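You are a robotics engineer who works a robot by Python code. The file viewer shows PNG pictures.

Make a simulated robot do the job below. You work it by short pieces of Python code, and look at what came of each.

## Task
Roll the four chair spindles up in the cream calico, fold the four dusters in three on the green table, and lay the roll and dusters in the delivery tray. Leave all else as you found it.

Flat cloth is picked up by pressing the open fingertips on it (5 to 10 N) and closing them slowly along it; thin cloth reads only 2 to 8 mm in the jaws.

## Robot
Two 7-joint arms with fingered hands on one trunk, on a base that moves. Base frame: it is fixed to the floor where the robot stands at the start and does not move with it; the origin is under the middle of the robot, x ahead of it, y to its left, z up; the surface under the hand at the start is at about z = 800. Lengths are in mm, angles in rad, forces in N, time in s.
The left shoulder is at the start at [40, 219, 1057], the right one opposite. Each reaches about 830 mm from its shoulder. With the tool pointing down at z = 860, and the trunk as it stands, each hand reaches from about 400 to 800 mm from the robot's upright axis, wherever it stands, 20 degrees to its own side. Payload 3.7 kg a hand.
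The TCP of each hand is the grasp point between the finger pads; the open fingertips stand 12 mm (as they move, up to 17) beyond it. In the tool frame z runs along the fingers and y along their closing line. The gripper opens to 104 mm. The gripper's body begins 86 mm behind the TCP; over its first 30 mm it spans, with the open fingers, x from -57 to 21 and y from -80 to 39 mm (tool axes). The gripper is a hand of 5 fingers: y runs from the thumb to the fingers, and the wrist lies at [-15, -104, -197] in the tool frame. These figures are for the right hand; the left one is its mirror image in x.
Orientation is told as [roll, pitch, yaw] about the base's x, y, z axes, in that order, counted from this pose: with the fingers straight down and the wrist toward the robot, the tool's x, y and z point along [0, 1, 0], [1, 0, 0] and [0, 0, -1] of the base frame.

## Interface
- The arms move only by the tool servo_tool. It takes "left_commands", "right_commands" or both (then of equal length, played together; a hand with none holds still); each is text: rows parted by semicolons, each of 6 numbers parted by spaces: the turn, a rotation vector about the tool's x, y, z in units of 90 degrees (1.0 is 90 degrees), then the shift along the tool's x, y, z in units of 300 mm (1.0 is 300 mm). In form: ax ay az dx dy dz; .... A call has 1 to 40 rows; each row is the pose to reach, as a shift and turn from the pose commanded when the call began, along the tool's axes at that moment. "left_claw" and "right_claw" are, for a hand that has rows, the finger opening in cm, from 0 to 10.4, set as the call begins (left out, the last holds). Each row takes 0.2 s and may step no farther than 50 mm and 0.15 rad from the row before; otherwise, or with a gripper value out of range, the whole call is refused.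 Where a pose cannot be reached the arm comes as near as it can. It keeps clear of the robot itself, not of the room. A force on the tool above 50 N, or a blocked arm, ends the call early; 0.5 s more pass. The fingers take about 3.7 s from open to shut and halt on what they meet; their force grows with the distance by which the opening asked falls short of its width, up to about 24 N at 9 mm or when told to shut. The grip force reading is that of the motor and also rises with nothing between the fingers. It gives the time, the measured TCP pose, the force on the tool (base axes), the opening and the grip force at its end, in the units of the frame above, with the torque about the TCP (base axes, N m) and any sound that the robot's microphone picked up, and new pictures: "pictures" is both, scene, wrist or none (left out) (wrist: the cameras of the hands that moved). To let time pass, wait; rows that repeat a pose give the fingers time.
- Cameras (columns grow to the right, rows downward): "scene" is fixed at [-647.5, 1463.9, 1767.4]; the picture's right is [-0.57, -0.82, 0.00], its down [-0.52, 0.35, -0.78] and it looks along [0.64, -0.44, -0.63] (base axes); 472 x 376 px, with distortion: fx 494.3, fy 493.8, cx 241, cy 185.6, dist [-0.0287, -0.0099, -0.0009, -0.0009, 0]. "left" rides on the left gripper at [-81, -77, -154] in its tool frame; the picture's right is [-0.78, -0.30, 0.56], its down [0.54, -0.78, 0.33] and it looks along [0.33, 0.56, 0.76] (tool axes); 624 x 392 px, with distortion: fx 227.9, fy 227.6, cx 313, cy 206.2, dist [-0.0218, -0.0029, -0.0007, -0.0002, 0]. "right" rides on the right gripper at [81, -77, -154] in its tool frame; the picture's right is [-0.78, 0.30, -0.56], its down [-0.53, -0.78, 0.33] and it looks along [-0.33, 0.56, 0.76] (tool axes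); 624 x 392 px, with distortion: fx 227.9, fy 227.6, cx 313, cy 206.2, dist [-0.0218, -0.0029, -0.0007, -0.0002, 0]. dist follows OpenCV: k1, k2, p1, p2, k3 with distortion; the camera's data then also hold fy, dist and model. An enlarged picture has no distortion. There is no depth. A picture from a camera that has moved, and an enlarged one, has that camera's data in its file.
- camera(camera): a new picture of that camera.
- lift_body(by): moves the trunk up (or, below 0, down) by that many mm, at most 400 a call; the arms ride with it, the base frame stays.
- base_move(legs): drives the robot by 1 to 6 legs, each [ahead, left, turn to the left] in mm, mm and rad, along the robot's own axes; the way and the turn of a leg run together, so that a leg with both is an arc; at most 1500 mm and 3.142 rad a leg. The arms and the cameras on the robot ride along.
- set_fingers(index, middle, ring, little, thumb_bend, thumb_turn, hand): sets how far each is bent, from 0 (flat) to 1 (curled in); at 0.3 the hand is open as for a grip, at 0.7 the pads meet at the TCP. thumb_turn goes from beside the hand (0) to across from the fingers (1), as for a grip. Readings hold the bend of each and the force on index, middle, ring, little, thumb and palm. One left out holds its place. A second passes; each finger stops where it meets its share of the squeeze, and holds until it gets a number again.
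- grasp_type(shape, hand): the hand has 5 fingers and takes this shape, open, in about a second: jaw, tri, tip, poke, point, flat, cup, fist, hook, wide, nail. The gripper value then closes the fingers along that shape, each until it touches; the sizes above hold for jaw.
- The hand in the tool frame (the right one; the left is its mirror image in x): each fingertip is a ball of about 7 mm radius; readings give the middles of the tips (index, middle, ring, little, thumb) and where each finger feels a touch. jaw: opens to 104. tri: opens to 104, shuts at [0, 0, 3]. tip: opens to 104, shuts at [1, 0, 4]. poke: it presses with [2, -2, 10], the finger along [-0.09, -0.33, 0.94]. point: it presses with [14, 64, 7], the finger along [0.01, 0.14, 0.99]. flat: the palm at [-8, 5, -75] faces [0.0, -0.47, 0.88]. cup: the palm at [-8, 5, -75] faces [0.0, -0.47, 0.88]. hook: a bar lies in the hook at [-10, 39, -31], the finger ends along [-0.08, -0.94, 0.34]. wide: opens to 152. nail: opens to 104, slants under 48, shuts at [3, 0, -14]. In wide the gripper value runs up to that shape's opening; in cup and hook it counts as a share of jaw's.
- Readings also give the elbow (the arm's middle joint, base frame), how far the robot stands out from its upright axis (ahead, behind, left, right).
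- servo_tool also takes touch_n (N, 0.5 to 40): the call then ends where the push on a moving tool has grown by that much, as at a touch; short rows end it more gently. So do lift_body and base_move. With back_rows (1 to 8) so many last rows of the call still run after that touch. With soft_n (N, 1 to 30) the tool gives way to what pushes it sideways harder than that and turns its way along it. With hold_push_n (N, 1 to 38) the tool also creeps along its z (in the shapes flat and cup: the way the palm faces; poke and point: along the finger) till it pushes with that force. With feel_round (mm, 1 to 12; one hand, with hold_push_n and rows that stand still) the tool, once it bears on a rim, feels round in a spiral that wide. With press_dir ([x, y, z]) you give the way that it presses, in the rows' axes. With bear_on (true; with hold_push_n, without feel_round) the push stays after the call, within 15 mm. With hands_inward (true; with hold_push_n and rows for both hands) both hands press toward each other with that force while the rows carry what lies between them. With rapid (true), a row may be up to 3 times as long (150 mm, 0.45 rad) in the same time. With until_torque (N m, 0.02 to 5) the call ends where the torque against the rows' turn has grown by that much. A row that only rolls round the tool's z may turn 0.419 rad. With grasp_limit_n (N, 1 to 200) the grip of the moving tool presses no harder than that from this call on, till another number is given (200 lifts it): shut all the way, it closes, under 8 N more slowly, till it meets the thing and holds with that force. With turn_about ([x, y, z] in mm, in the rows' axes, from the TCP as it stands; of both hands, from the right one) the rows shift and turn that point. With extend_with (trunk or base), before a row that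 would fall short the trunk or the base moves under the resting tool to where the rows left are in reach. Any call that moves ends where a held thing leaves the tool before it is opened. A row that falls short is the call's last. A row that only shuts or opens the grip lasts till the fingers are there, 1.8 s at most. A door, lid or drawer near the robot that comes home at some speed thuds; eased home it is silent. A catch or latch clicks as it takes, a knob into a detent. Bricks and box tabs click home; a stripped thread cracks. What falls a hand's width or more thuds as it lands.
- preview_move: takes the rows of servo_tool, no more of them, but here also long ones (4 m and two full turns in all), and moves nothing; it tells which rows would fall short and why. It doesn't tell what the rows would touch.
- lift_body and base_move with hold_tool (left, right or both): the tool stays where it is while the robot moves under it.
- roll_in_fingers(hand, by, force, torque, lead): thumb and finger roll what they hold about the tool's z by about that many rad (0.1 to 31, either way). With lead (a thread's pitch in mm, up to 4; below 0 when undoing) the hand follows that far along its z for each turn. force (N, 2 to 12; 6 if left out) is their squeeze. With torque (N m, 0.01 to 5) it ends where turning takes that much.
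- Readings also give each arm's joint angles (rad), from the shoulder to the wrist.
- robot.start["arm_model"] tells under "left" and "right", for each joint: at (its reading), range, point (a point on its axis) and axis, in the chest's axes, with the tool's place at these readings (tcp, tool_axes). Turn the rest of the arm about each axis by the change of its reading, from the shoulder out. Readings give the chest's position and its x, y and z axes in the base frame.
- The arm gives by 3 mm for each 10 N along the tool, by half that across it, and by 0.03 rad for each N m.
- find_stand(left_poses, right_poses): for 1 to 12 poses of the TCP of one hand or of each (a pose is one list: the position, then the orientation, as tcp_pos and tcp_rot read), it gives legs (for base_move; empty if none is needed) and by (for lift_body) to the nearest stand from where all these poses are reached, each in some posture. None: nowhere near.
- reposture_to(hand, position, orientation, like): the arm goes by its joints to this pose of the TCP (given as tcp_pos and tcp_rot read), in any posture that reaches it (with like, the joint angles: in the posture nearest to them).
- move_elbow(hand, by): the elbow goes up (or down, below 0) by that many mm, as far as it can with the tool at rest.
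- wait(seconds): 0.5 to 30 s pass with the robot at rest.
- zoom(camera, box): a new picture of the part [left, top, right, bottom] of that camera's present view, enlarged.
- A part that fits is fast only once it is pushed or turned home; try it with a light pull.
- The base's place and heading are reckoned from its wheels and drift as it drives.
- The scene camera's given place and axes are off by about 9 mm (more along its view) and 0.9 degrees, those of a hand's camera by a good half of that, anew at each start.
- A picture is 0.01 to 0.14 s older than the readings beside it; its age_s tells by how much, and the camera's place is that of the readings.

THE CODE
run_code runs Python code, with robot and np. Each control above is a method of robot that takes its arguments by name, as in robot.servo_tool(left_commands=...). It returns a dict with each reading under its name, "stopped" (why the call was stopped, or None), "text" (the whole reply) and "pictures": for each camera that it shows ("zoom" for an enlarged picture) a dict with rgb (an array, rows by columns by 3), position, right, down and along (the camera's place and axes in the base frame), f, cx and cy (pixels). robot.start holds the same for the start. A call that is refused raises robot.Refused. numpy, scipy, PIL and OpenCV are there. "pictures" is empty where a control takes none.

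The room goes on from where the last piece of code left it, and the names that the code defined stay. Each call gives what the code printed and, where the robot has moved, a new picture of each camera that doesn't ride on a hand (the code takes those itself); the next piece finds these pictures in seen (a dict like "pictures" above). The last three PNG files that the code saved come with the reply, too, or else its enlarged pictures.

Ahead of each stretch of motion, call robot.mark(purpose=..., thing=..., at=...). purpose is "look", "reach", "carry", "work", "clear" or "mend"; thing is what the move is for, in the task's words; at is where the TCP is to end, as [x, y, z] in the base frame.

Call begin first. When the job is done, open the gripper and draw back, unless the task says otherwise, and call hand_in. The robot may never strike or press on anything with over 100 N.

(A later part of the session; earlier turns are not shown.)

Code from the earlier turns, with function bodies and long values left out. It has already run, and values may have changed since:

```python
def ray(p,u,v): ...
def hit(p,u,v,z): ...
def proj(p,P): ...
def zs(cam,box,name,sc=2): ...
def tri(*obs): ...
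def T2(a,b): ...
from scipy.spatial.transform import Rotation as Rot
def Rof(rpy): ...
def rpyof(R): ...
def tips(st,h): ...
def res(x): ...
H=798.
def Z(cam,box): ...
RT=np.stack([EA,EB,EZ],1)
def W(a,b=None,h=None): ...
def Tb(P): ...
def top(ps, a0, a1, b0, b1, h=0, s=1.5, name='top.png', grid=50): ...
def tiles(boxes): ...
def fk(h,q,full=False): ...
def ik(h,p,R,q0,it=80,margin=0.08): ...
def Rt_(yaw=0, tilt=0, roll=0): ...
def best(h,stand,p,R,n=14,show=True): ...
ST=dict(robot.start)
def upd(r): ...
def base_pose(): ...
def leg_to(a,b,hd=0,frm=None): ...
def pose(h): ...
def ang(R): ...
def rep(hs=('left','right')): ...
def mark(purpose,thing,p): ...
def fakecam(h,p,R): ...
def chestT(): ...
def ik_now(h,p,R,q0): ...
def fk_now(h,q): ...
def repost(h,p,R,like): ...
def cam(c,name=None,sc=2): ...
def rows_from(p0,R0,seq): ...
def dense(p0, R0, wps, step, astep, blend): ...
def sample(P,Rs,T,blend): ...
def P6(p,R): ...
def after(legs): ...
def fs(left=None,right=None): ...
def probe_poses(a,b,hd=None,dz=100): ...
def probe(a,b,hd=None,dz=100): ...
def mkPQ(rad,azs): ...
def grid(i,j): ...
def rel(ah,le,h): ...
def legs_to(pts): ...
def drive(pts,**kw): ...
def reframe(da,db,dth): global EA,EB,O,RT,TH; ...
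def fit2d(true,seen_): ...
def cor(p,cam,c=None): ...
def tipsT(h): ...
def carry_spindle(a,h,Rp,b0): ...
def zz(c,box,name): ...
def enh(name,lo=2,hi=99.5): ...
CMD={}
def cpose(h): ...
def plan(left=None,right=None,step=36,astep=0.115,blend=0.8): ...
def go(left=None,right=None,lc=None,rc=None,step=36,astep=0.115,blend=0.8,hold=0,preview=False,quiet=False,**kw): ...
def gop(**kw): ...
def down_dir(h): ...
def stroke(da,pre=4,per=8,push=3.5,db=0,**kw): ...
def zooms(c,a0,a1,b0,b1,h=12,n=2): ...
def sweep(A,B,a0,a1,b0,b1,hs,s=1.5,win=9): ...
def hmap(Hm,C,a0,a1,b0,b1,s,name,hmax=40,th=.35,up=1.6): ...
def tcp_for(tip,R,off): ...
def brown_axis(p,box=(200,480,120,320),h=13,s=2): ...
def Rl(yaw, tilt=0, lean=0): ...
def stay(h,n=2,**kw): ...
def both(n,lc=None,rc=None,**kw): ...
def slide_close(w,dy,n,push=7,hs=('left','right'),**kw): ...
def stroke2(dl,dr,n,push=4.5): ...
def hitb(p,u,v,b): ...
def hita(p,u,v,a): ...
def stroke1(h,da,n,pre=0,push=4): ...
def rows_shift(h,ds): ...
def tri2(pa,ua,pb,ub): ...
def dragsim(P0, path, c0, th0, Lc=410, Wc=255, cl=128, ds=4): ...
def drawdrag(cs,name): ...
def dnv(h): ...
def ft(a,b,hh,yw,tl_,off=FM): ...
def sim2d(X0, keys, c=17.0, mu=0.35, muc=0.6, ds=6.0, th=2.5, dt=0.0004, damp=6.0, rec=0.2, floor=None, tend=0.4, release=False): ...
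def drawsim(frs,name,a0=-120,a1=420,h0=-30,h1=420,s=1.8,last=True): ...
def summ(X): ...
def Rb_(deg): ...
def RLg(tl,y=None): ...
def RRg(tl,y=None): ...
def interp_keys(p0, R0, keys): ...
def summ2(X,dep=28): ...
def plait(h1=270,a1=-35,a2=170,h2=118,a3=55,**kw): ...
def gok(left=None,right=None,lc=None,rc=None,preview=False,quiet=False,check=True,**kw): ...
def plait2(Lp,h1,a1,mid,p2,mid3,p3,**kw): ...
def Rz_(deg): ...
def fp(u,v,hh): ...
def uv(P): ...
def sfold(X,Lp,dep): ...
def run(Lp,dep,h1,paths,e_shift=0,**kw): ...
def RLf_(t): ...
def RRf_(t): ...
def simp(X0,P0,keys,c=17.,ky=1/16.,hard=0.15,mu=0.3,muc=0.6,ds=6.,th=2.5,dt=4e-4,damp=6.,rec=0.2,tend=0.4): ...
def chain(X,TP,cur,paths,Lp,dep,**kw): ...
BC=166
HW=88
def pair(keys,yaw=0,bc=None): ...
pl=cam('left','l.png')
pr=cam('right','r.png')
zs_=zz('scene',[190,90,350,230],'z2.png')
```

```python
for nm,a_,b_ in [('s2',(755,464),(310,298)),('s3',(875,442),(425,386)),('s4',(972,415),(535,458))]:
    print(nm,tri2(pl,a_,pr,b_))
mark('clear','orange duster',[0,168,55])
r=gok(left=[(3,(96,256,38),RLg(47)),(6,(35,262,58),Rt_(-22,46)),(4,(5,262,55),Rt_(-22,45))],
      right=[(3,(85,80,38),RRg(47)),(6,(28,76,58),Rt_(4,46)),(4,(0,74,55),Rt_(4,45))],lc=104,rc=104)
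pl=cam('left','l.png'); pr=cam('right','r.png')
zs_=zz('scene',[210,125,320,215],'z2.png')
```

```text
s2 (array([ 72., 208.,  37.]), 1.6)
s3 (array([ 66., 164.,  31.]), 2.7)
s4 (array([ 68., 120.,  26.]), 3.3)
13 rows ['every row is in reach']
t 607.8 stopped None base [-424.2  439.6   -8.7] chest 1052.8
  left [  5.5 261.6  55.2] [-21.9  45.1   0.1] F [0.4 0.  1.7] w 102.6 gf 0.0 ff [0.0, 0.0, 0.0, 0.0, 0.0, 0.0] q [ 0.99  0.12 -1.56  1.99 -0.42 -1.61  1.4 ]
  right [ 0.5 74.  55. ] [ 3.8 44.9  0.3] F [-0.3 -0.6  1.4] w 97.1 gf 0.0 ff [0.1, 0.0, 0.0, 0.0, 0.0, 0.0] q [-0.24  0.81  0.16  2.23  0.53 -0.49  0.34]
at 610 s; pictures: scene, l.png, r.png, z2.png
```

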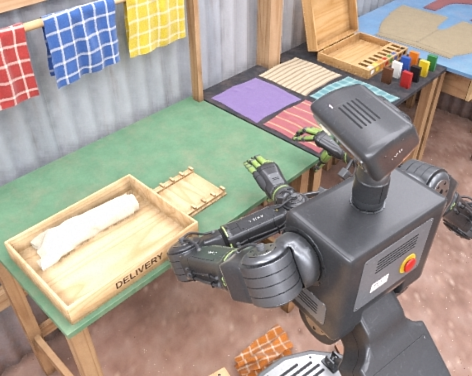

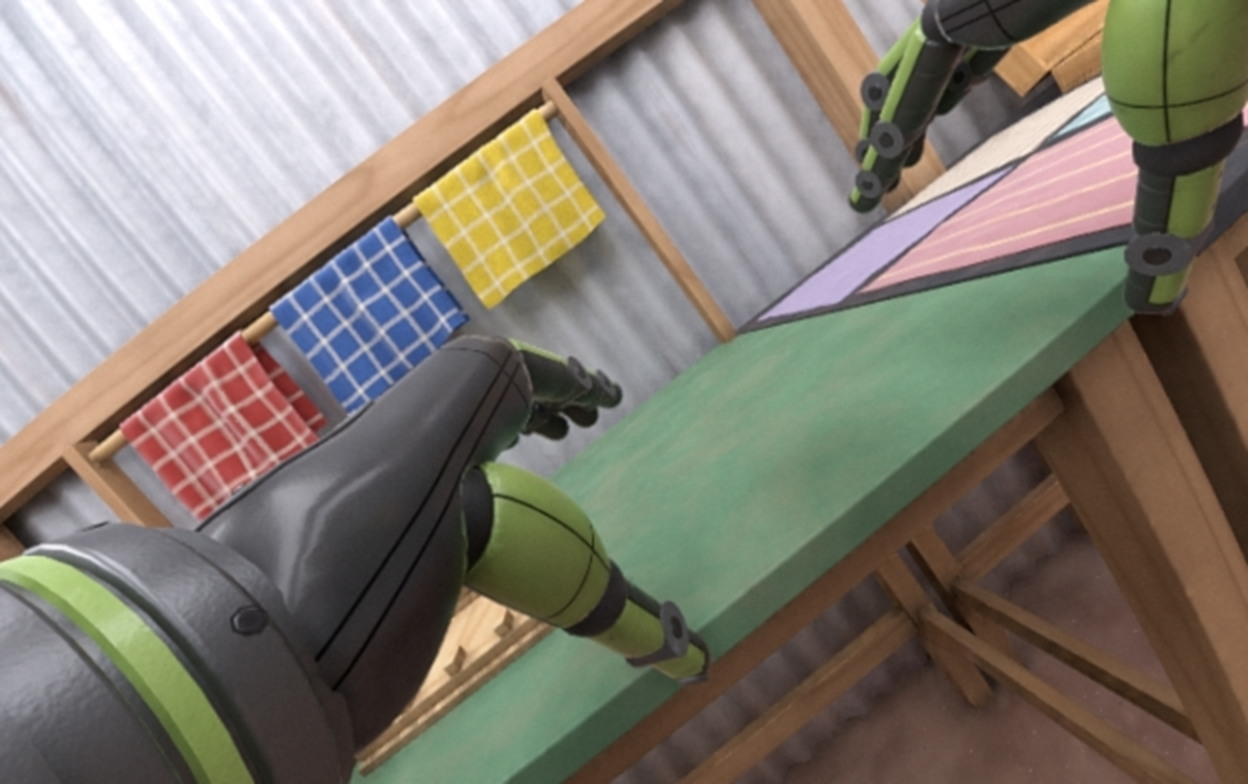

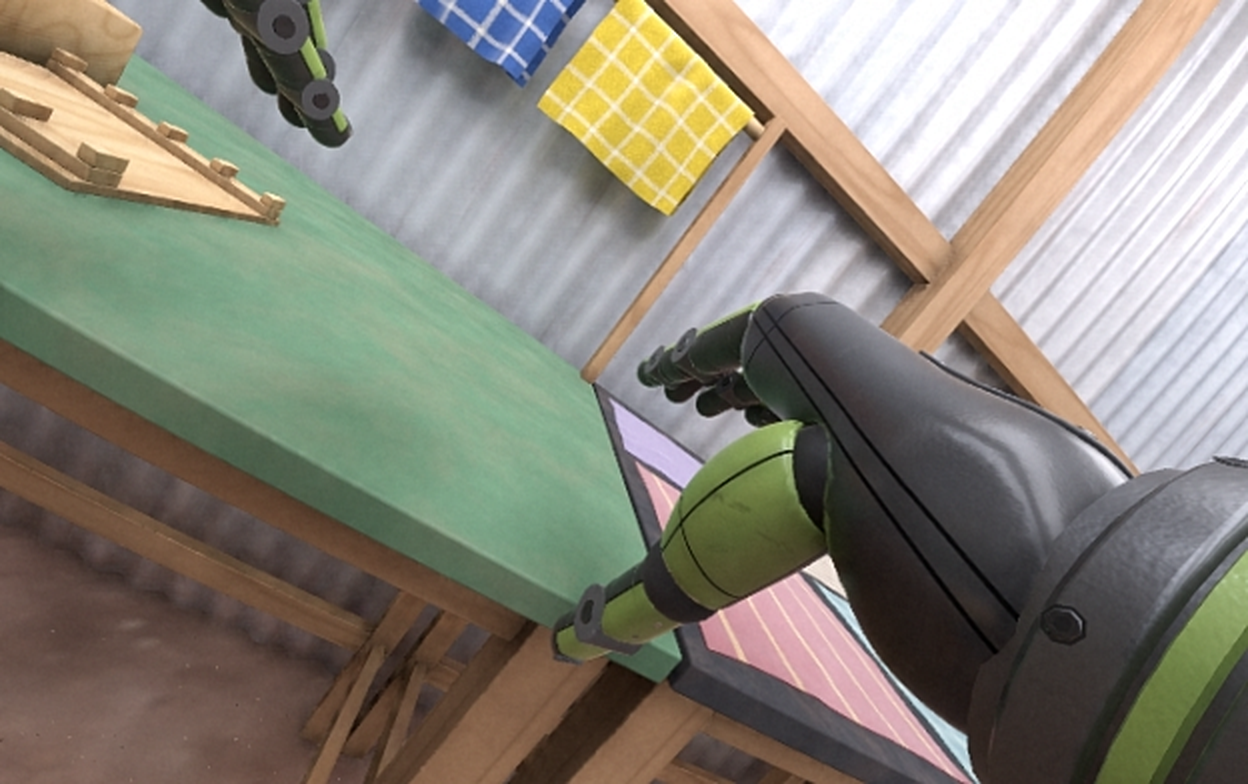

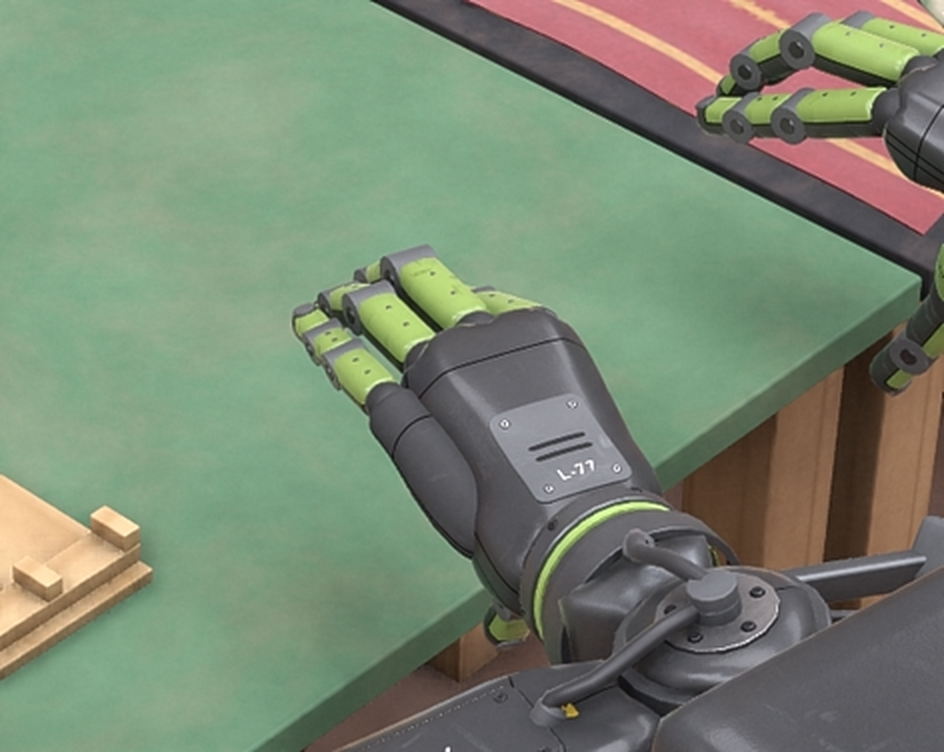

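```python
print([l for l in r['text'].split('\n') if 'heard' in l])
ZF=zz('scene',[205,300,325,376],'z2.png')
ps=cam('scene','s.png')
ft_=top([ZF],-450,150,0,750,h=-H+3,s=1.4,name='top.png')
print(H, ST['trunk travel left (down, up)'], base_pose())
```

```text
[]
798.0 [-290.0, 181.0] (np.float64(-424.1655361753857), np.float64(439.62175972092814), np.float64(-8.73188648787917))
at 612 s; pictures: z2.png, s.png, top.png
```

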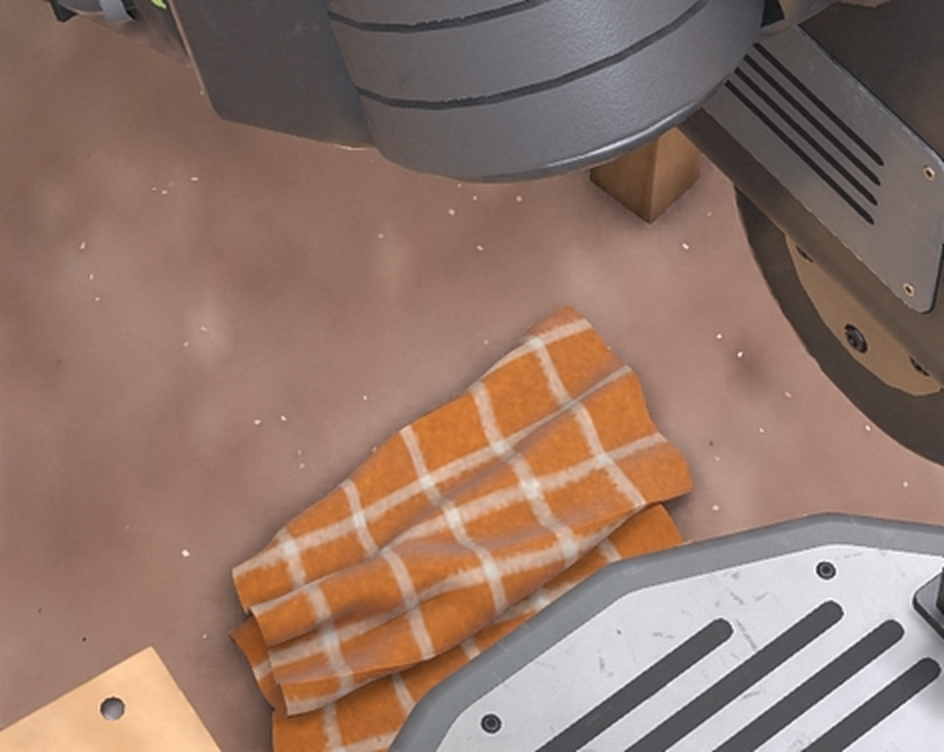

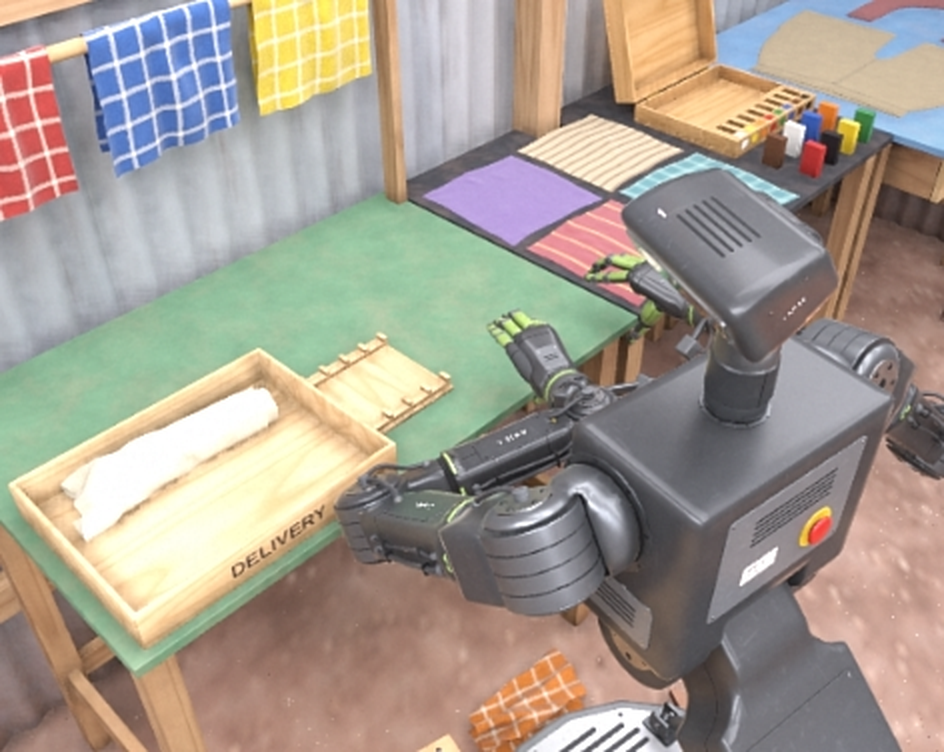

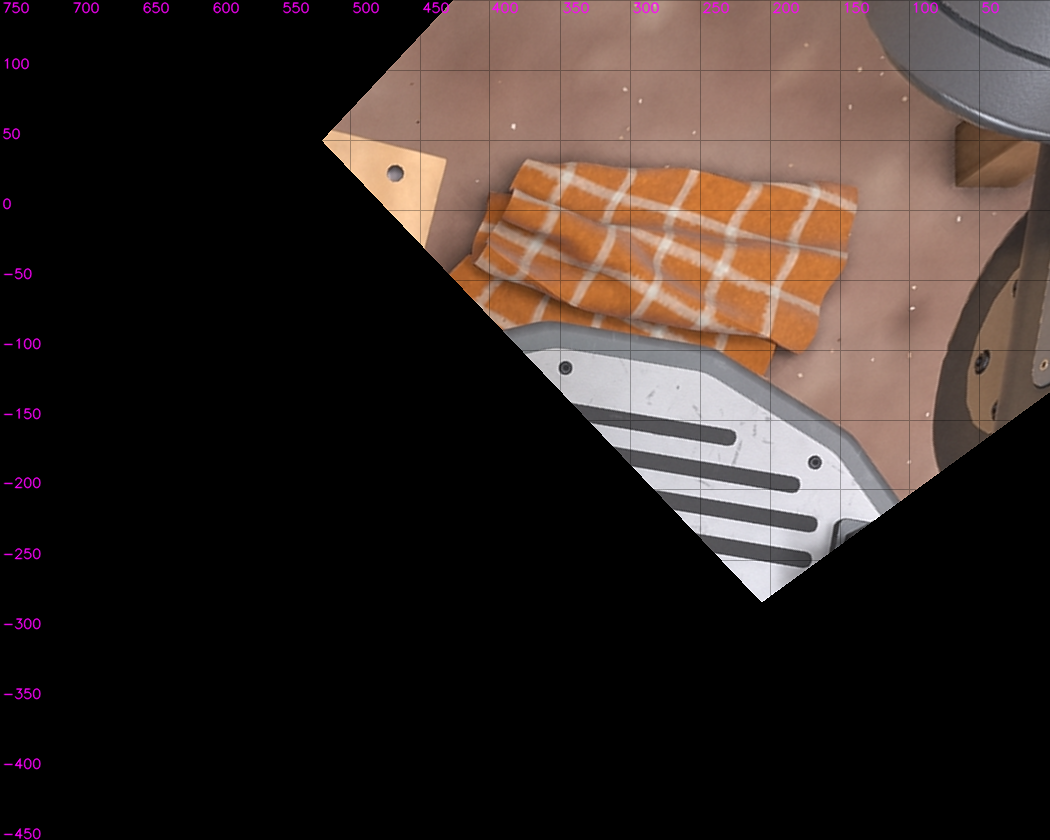

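```python
mark('mend','orange duster: pick it up from the floor',[-140,160,-170])
print(np.round(Tb(np.array(ST['left_elbow']))),np.round(Tb(np.array(ST['right_elbow']))))
r=gop(right=[((-70,85,40),Rt_(2,25)),((-115,130,-60),Rt_(0,5)),((-135,160,-190),Rt_(0,-3))],
      left=[((-20,330,170),Rt_(-25,52)),((-10,430,390),Rt_(-30,62))],step=42)
print(np.round(Tb(np.array(ST['left_elbow']))),np.round(Tb(np.array(ST['right_elbow']))))
pr=cam('right','r.png')
zr_=zz('right',[90,170,270,330],'z1.png')
t=top([zr_],-400,100,50,550,h=-H+5,s=1.9,name='top.png')
```

```text
[-89. 629.  81.] [-487.   -8.   40.]
11 rows; left hand would fall short: row 7, 8, 9, 10, 11 (row 7: joint 4 at its end (1 is at the shoulder); short by 33.0 mm and 0.035 rad; another posture of the arm reaches the last pose; with extend_with the robot looks for a place from which the rows are in reach)
[-89. 629.  81.] [-487.   -8.   40.]
at 614 s; pictures: scene, r.png, z1.png, top.png
```

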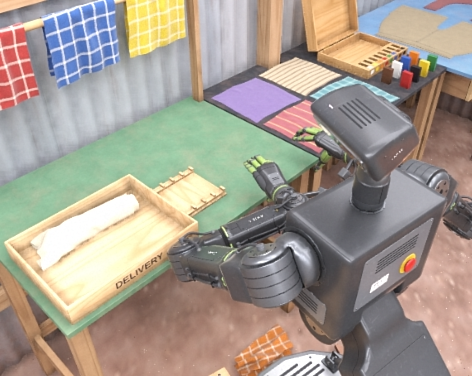

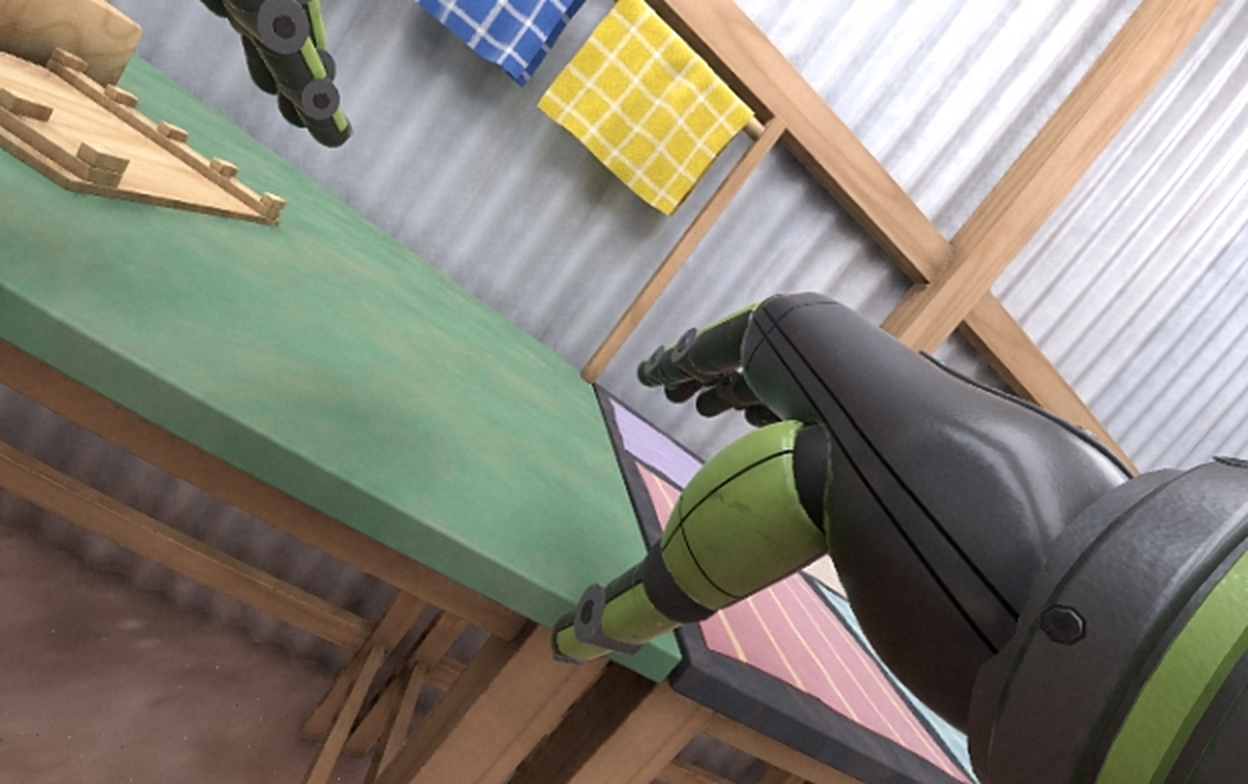

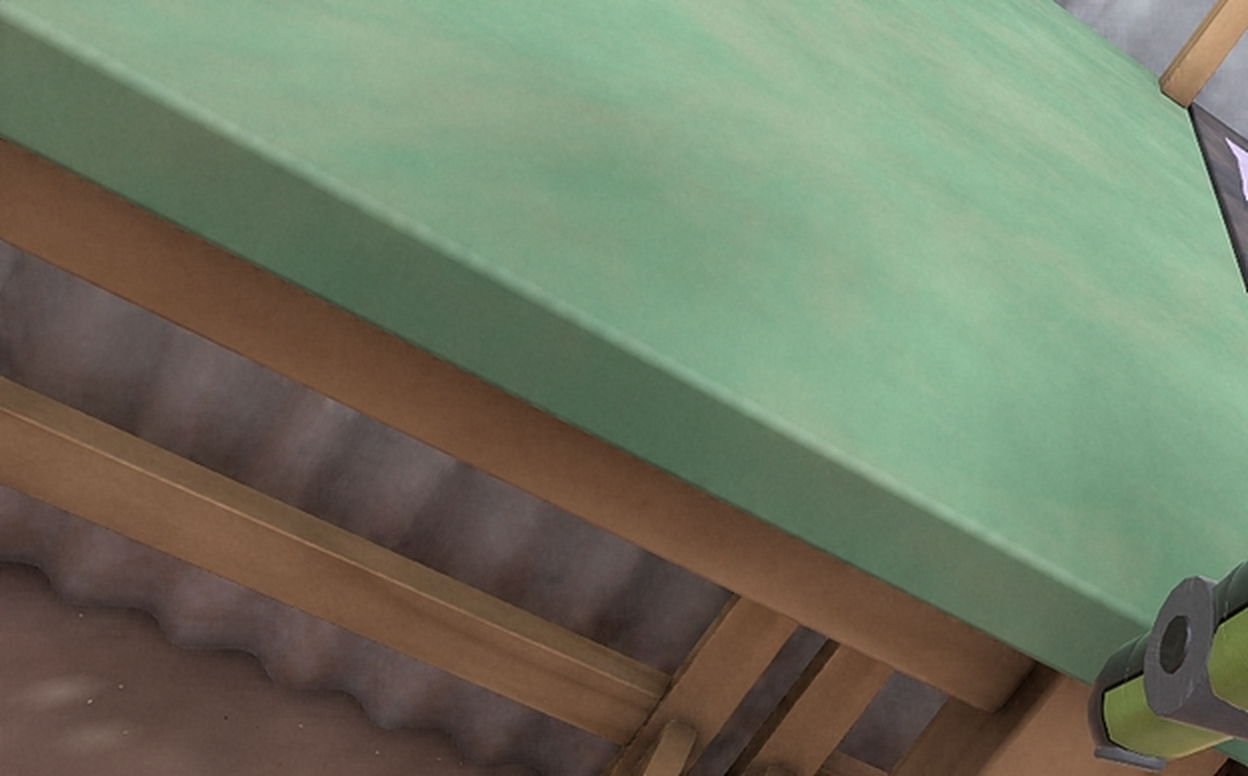

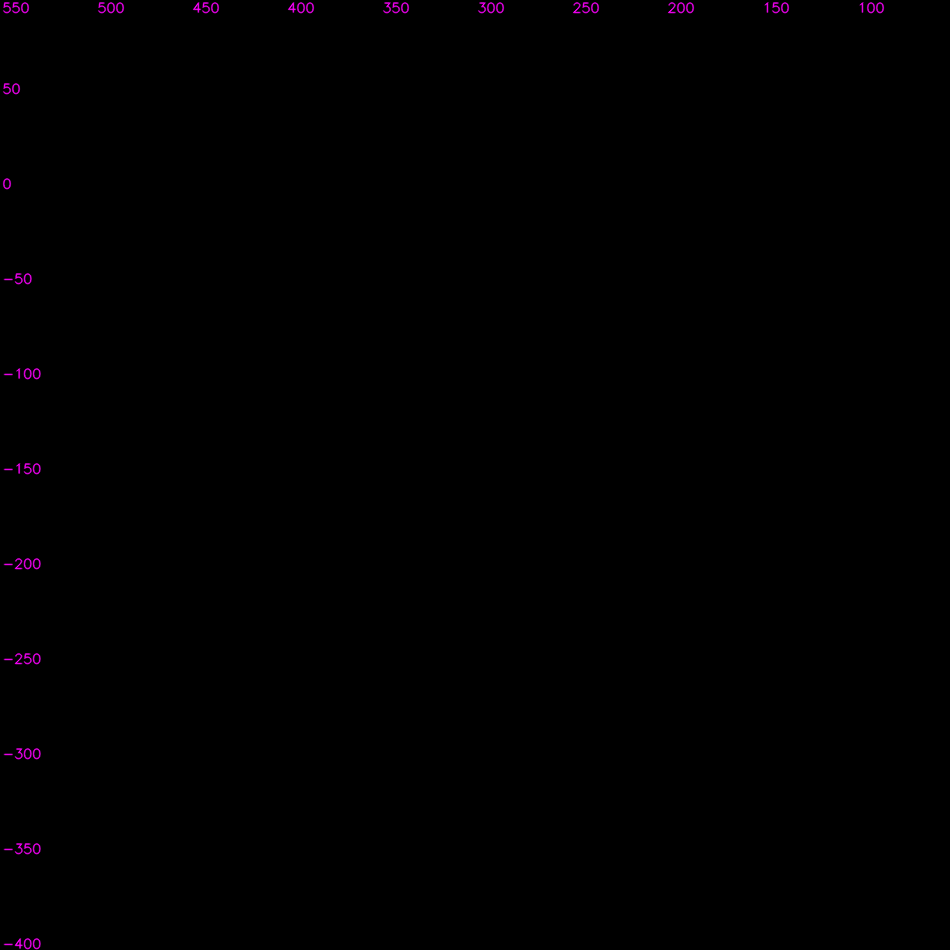

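```python
r=gop(right=[((-70,85,40),Rt_(2,25)),((-115,130,-60),Rt_(0,5)),((-135,160,-190),Rt_(0,-3))],
      left=[((40,310,170),Rt_(-25,48)),((100,380,410),Rt_(-30,52))],step=42)
print(np.round(Tb(np.array(ST['left_elbow']))),np.round(Tb(np.array(ST['right_elbow']))))
pr=cam('right','r.png')
zr_=zz('right',[90,170,270,330],'z1.png')
t=top([zr_],-400,100,50,550,h=-H+5,s=1.9,name='top.png')
```

```text
11 rows; every row is in reach
t 618.9 stopped None base [-424.2  439.6   -8.7] chest 1050.9
  left [ 99.6 380.7 409.7] [-29.5  52.   -0.2] F [ 0.1 -0.1  1.8] w 102.4 gf 0.1 ff [0.0, 0.0, 0.0, 0.0, 0.0, 0.0] q [ 1.59  0.47 -0.88  1.99  0.54 -1.35  0.93]
  right [-136.1  160.8 -189.2] [ 0.  -3.3 -0. ] F [ 0.1  0.1 -0.5] w 97.1 gf 0.0 ff [0.0, 0.1, 0.0, 0.1, 0.0, 0.0] q [-0.26  0.71 -0.33  2.19  0.27 -1.11  0.52]
[-48. 733. 273.] [-494.   23.   13.]
at 620 s; pictures: scene, r.png, z1.png, top.png
```

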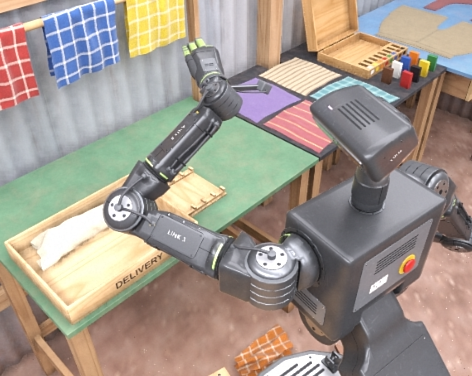

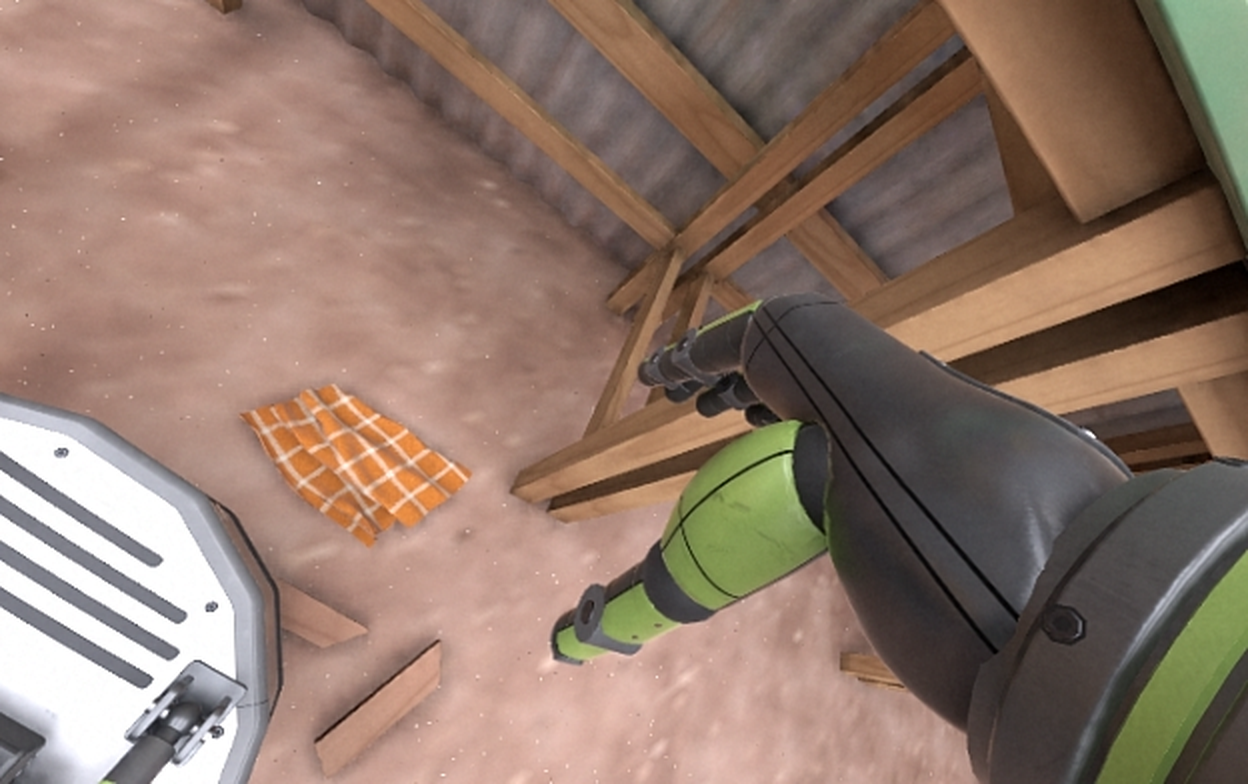

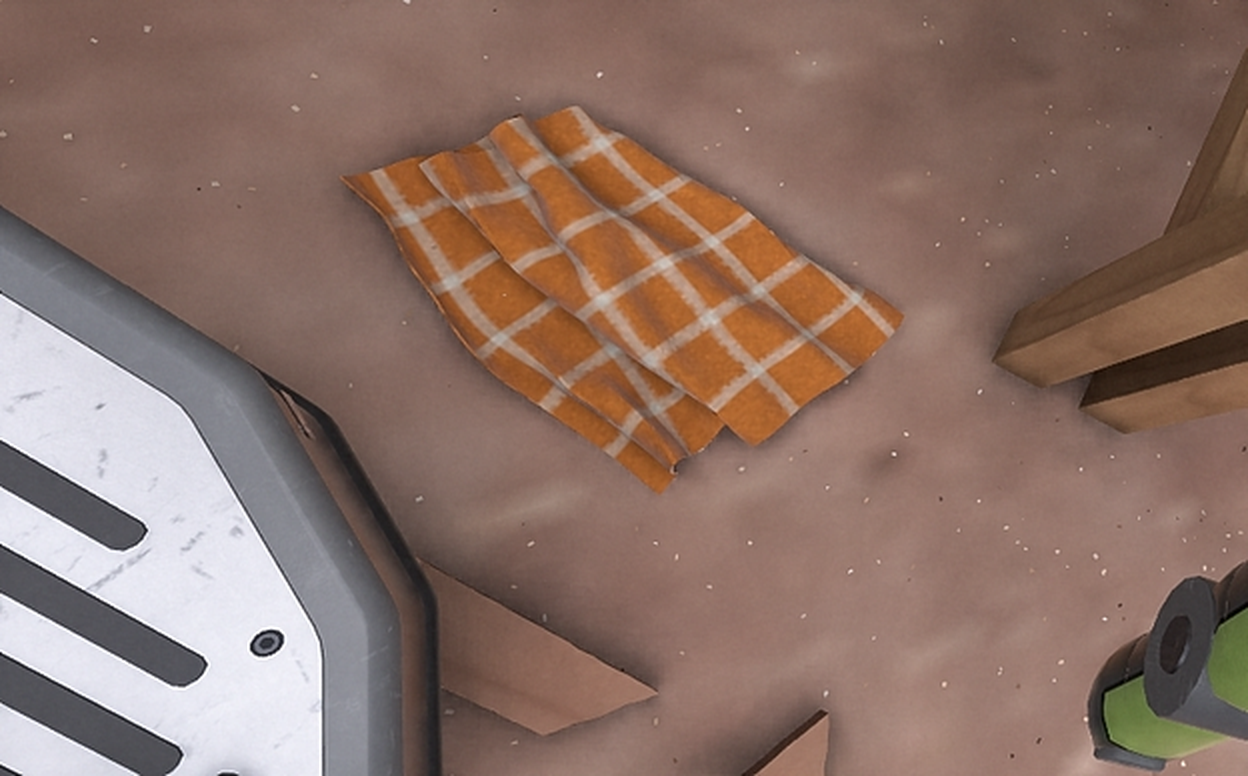

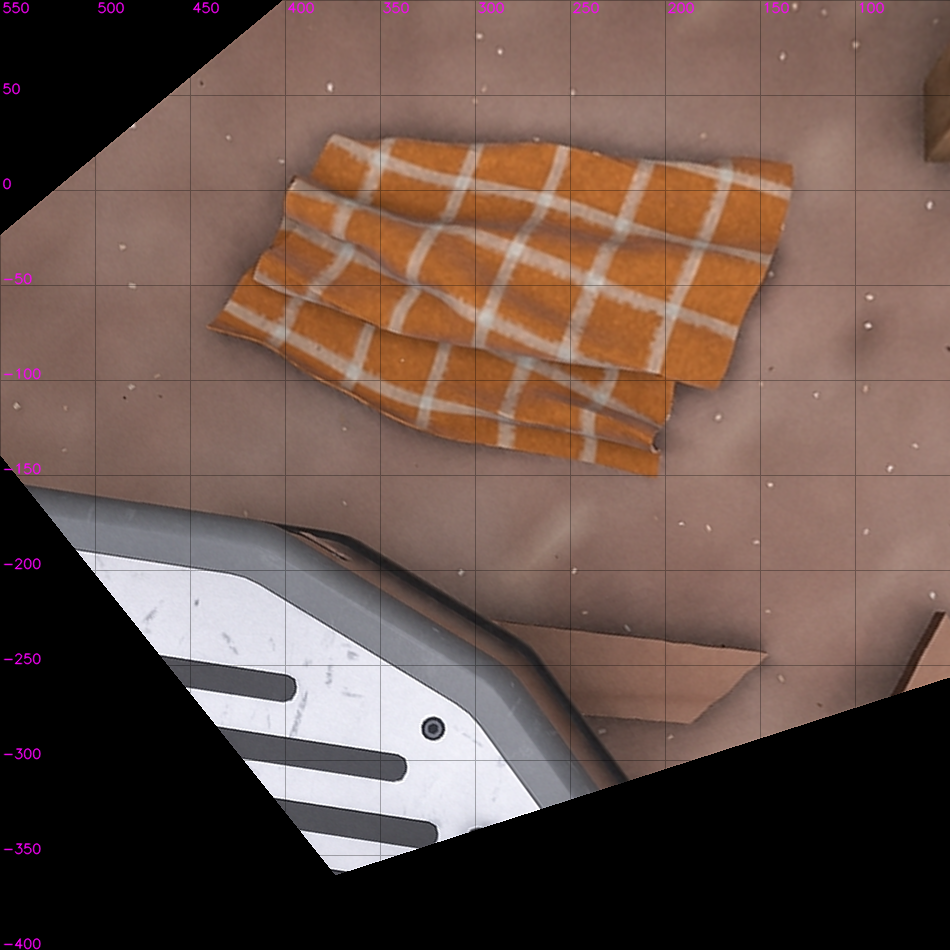

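```python
zc=zz('right',[165,245,215,285],'z1.png')
for tl_ in (0,-4):
    for cz in (762,775):
        print(tl_,cz); o=best('right',(-424.2,439.6,-8.7,cz),np.array([-130,228,-H+9.]),Rt_(-8,tl_),n=8)
pw=W(-130,228,-H+9.); Rw=RT@Rt_(-8,0)
print(robot.find_stand(right_poses=[list(map(float,pw))+list(map(float,rpyof(Rw)))])['text'])
```

```text
0 762
right [-130.  228. -789.] [(np.float64(0.68), [0.3, 0.3, -1.5, 0.7, -0.7, -0.5, 2.2], [132.0, -288.0, -297.0]), (np.float64(0.59), [0.1, 0.2, -0.8, 0.7, -1.0, -0.3, 1.8], [77.0, -265.0, -313.0])]
0 775
right [-130.  228. -789.] [(np.float64(0.44), [0.1, 0.0, -0.4, 0.6, -1.6, -0.2, 2.0], [77.0, -226.0, -316.0]), (np.float64(0.28), [0.0, -0.1, 0.2, 0.6, -0.2, 0.1, 0.0], [73.0, -187.0, -314.0])]
-4 762
right [-130.  228. -789.] [(np.float64(0.62), [0.1, 0.2, -0.9, 0.7, -0.7, -0.4, 1.6], [91.0, -274.0, -309.0]), (np.float64(0.37), [0.2, 0.2, -1.1, 0.7, 2.5, 0.4, -1.5], [101.0, -281.0, -306.0])]
-4 775
right [-130.  228. -789.] [(np.float64(0.33), [0.0, -0.1, 0.0, 0.6, -0.7, -0.1, 0.7], [75.0, -199.0, -315.0]), (np.float64(0.31), [0.0, -0.1, 0.1, 0.6, -0.5, -0.1, 0.4], [75.0, -192.0, -315.0])]
legs: None
by: None
at 623 s; pictures: scene, z1.png
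```

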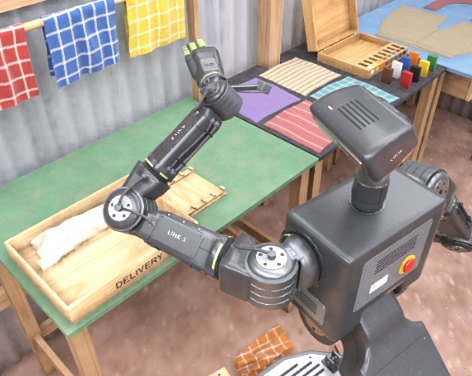

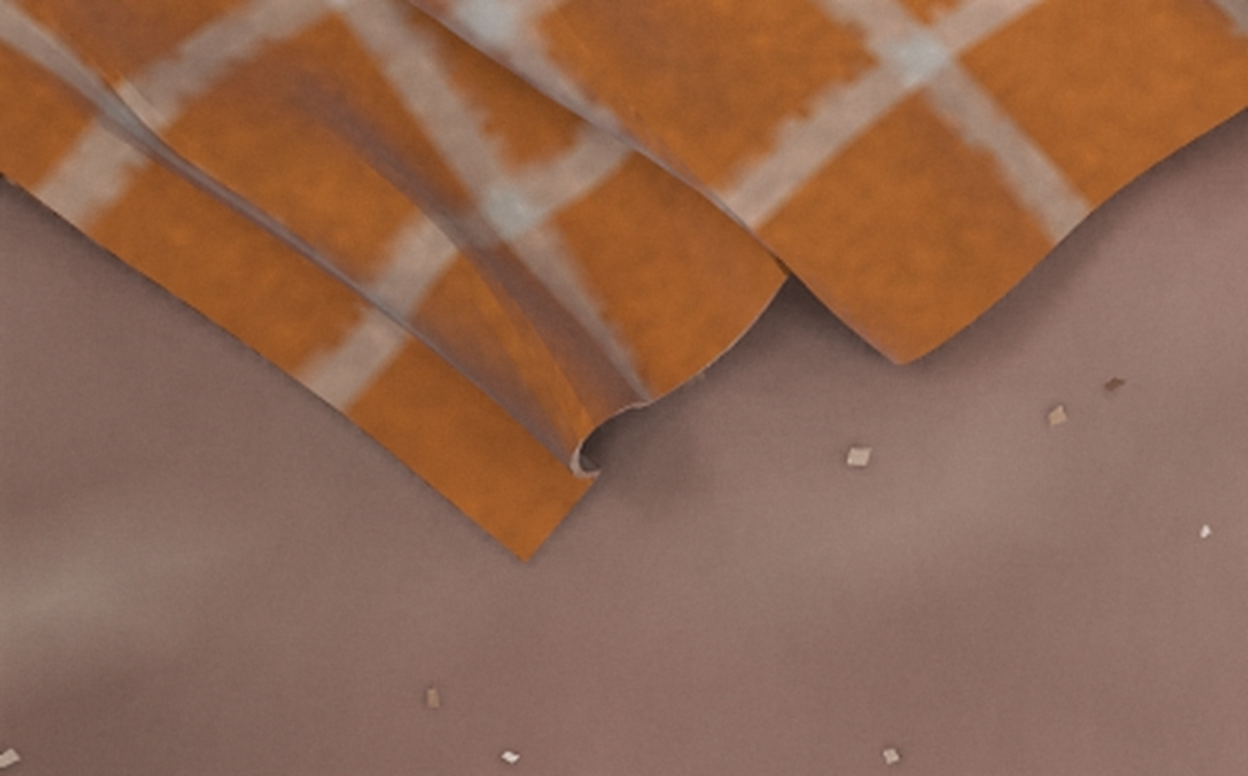

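```python
def fs_(a,b,z,yw,tl_):
    pw=W(a,b,-H+z); Rw=RT@Rt_(yw,tl_)
    return robot.find_stand(right_poses=[list(map(float,pw))+list(map(float,rpyof(Rw)))])['text'].replace('\n',' ')
for z_ in (9,30,60,120):
    for yw in (-40,0,30):
        print(z_,yw,fs_(-130,228,z_,yw,0))
```

```text
9 -40 legs: None by: None
9 0 legs: None by: None
9 30 legs: None by: None
30 -40 legs: None by: None
30 0 legs: None by: None
30 30 legs: None by: None
60 -40 legs: None by: None
60 0 legs: None by: None
60 30 legs: None by: None
120 -40 legs: [] by: -200.0
120 0 legs: [] by: -200.0
120 30 legs: [] by: -200.0
at 627 s; pictures: scene
```

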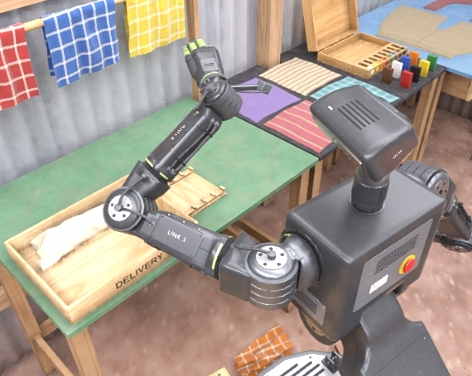

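```python
mark('mend','orange duster: pick it up from the floor',[-130,228,-789])
r=robot.lift_body(by=-288,hold_tool='left'); upd(r); CMD.clear(); rep()
print(r['stopped'],ST['trunk travel left (down, up)'],np.round(Tb(np.array(ST['left_elbow']))),np.round(Tb(np.array(ST['right_elbow']))),np.round(Tb(np.array(ST['chest position']))))
r=go(right=[((-130,205,-H+160),Rt_(-8,-2)),((-130,228,-H+60),Rt_(-8,-1)),((-130,228,-H+5),Rt_(-8,0))],preview=True)
pr=cam('right','r.png')
```

```text
t 632.6 stopped None base [-424.2  439.6   -8.7] chest 765.9
  left [ 99.8 380.2 410.3] [-29.5  52.1  -0.3] F [ 0.  -0.3  2. ] w 102.4 gf 0.1 ff [0.1, 0.0, 0.0, 0.0, 0.0, 0.1] q [ 2.3   0.09 -0.75  0.85  0.88 -1.27  0.39]
  right [-135.6  160.4 -477.1] [ 0.  -3.3 -0. ] F [ 0.1 -0.  -0.2] w 97.1 gf 0.1 ff [0.0, 0.1, 0.0, 0.0, 0.0, 0.1] q [-0.26  0.71 -0.33  2.18  0.26 -1.1   0.52]
None [-2.0, 469.0] [-126.  630.  189.] [-494.   23. -273.] [-429.  440.  -32.]
11 rows; right hand would fall short: row 9, 10, 11 (row 9: the arm would meet the robot's body; short by 35.0 mm and 0.017 rad; no clear posture reaches the last pose from here; with extend_with the robot looks for a place from which the rows are in reach)
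at 633 s; pictures: scene, r.png
```

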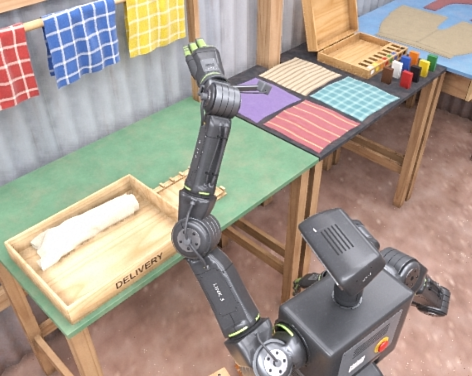

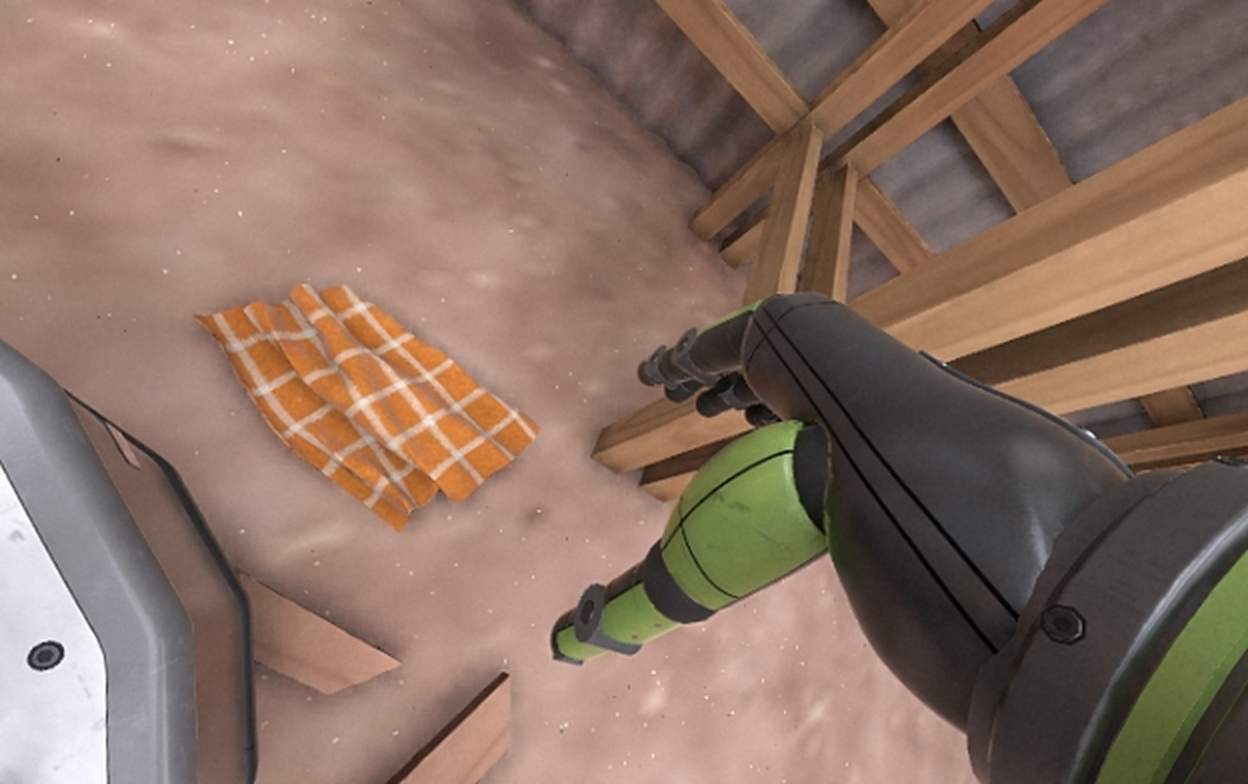

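```python
def pv(hand,wps,step=60,astep=0.14):
    p0,R0=cpose(hand); keys=[]; p_,R_=p0,R0
    for p1,R1 in wps:
        n=max(1,int(np.ceil(max(np.linalg.norm(np.array(p1)-p_)/step,np.linalg.norm(Rot.from_matrix(R_.T@R1).as_rotvec())/astep)))); keys.append((n,p1,R1)); p_,R_=np.array(p1,float),R1
    s=interp_keys(p0,R0,keys)
    cmd='; '.join(' '.join('%.5f'%x for x in np.r_[Rot.from_matrix(R0.T@R_).as_rotvec()/(np.pi/2),R0.T@(p_-p0)/300]) for p_,R_ in s)
    t_=robot.preview_move(**{hand+'_commands':cmd})['text']
    return '%d rows '%len(s)+' '.join(l for l in t_.split('\n') if 'row' in l)[:150]
for yw,tl_ in [(-30,0),(-50,0),(20,0),(45,0),(70,0),(-8,-10),(20,-10),(-25,-10)]:
    print(yw,tl_,pv('right',[((-125,200,-H+160),Rt_(yw,tl_)),((-130,226,-H+60),Rt_(yw,tl_)),((-130,226,-H+5),Rt_(yw,tl_))],step=30))
```

```text
-30 0 12 rows right hand would fall short: row 9, 10, 11, 12 (row 9: the arm would meet the robot's body; short by 14.0 mm and 0.0 rad; no clear posture reaches the
-50 0 13 rows right hand would fall short: row 10, 11, 12, 13 (row 10: the arm would meet the robot's body; short by 18.0 mm and 0.0 rad; no clear posture reaches t
20 0 12 rows every row is in reach
45 0 12 rows every row is in reach
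70 0 15 rows right hand would fall short: row 15 (row 15: the arm is stretched; short by 23.0 mm and 0.0 rad; no clear posture reaches the last pose from here; wit
-8 -10 12 rows every row is in reach
20 -10 12 rows every row is in reach
-25 -10 12 rows every row is in reach
at 637 s; pictures: scene
```

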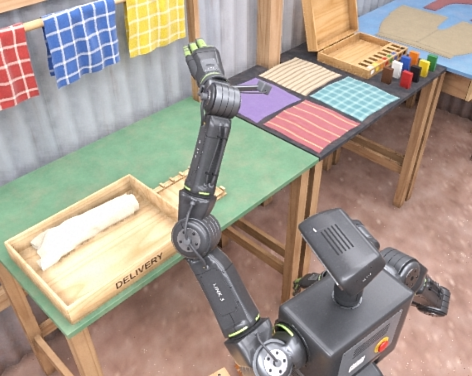

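```python
for yw,tl_ in [(15,-1),(12,-3)]:
    print(yw,tl_,pv('right',[((-128,205,-H+160),Rt_(yw,tl_)),((-131,229,-H+60),Rt_(yw,tl_)),((-131,229,-H+2),Rt_(yw,tl_))],step=30))
r=gop(right=[((-128,205,-H+160),Rt_(18,-1)),((-131,229,-H+70),Rt_(18,-1),25)],rc=34)
pr=cam('right','r.png')
zr_=zz('right',[190,130,390,330],'z1.png')
t=top([zr_],-220,-40,130,330,h=-H+3,s=4.5,name='top.png',grid=20)
print(np.round(tipsT('right')+[0,0,H],1))
```

```text
15 -1 12 rows every row is in reach
12 -3 12 rows every row is in reach
11 rows; every row is in reach
t 642.5 stopped None base [-424.2  439.6   -8.7] chest 765.8
  right [-132.   230.3 -727.9] [18.1 -0.8  0.2] F [ 0.1  0.2 -0.3] w 35.0 gf 0.0 ff [0.0, 0.0, 0.1, 0.1, 0.0, 0.0] q [-0.02  0.38 -0.71  1.13  0.25 -0.26  0.15]
[[-112.3  243.2   65.6]
 [-106.1  227.    66.1]
 [-100.1  211.8   70.2]
 [ -92.6  197.6   81.6]
 [-155.5  221.6   67. ]]
at 643 s; pictures: scene, r.png, z1.png, top.png
```

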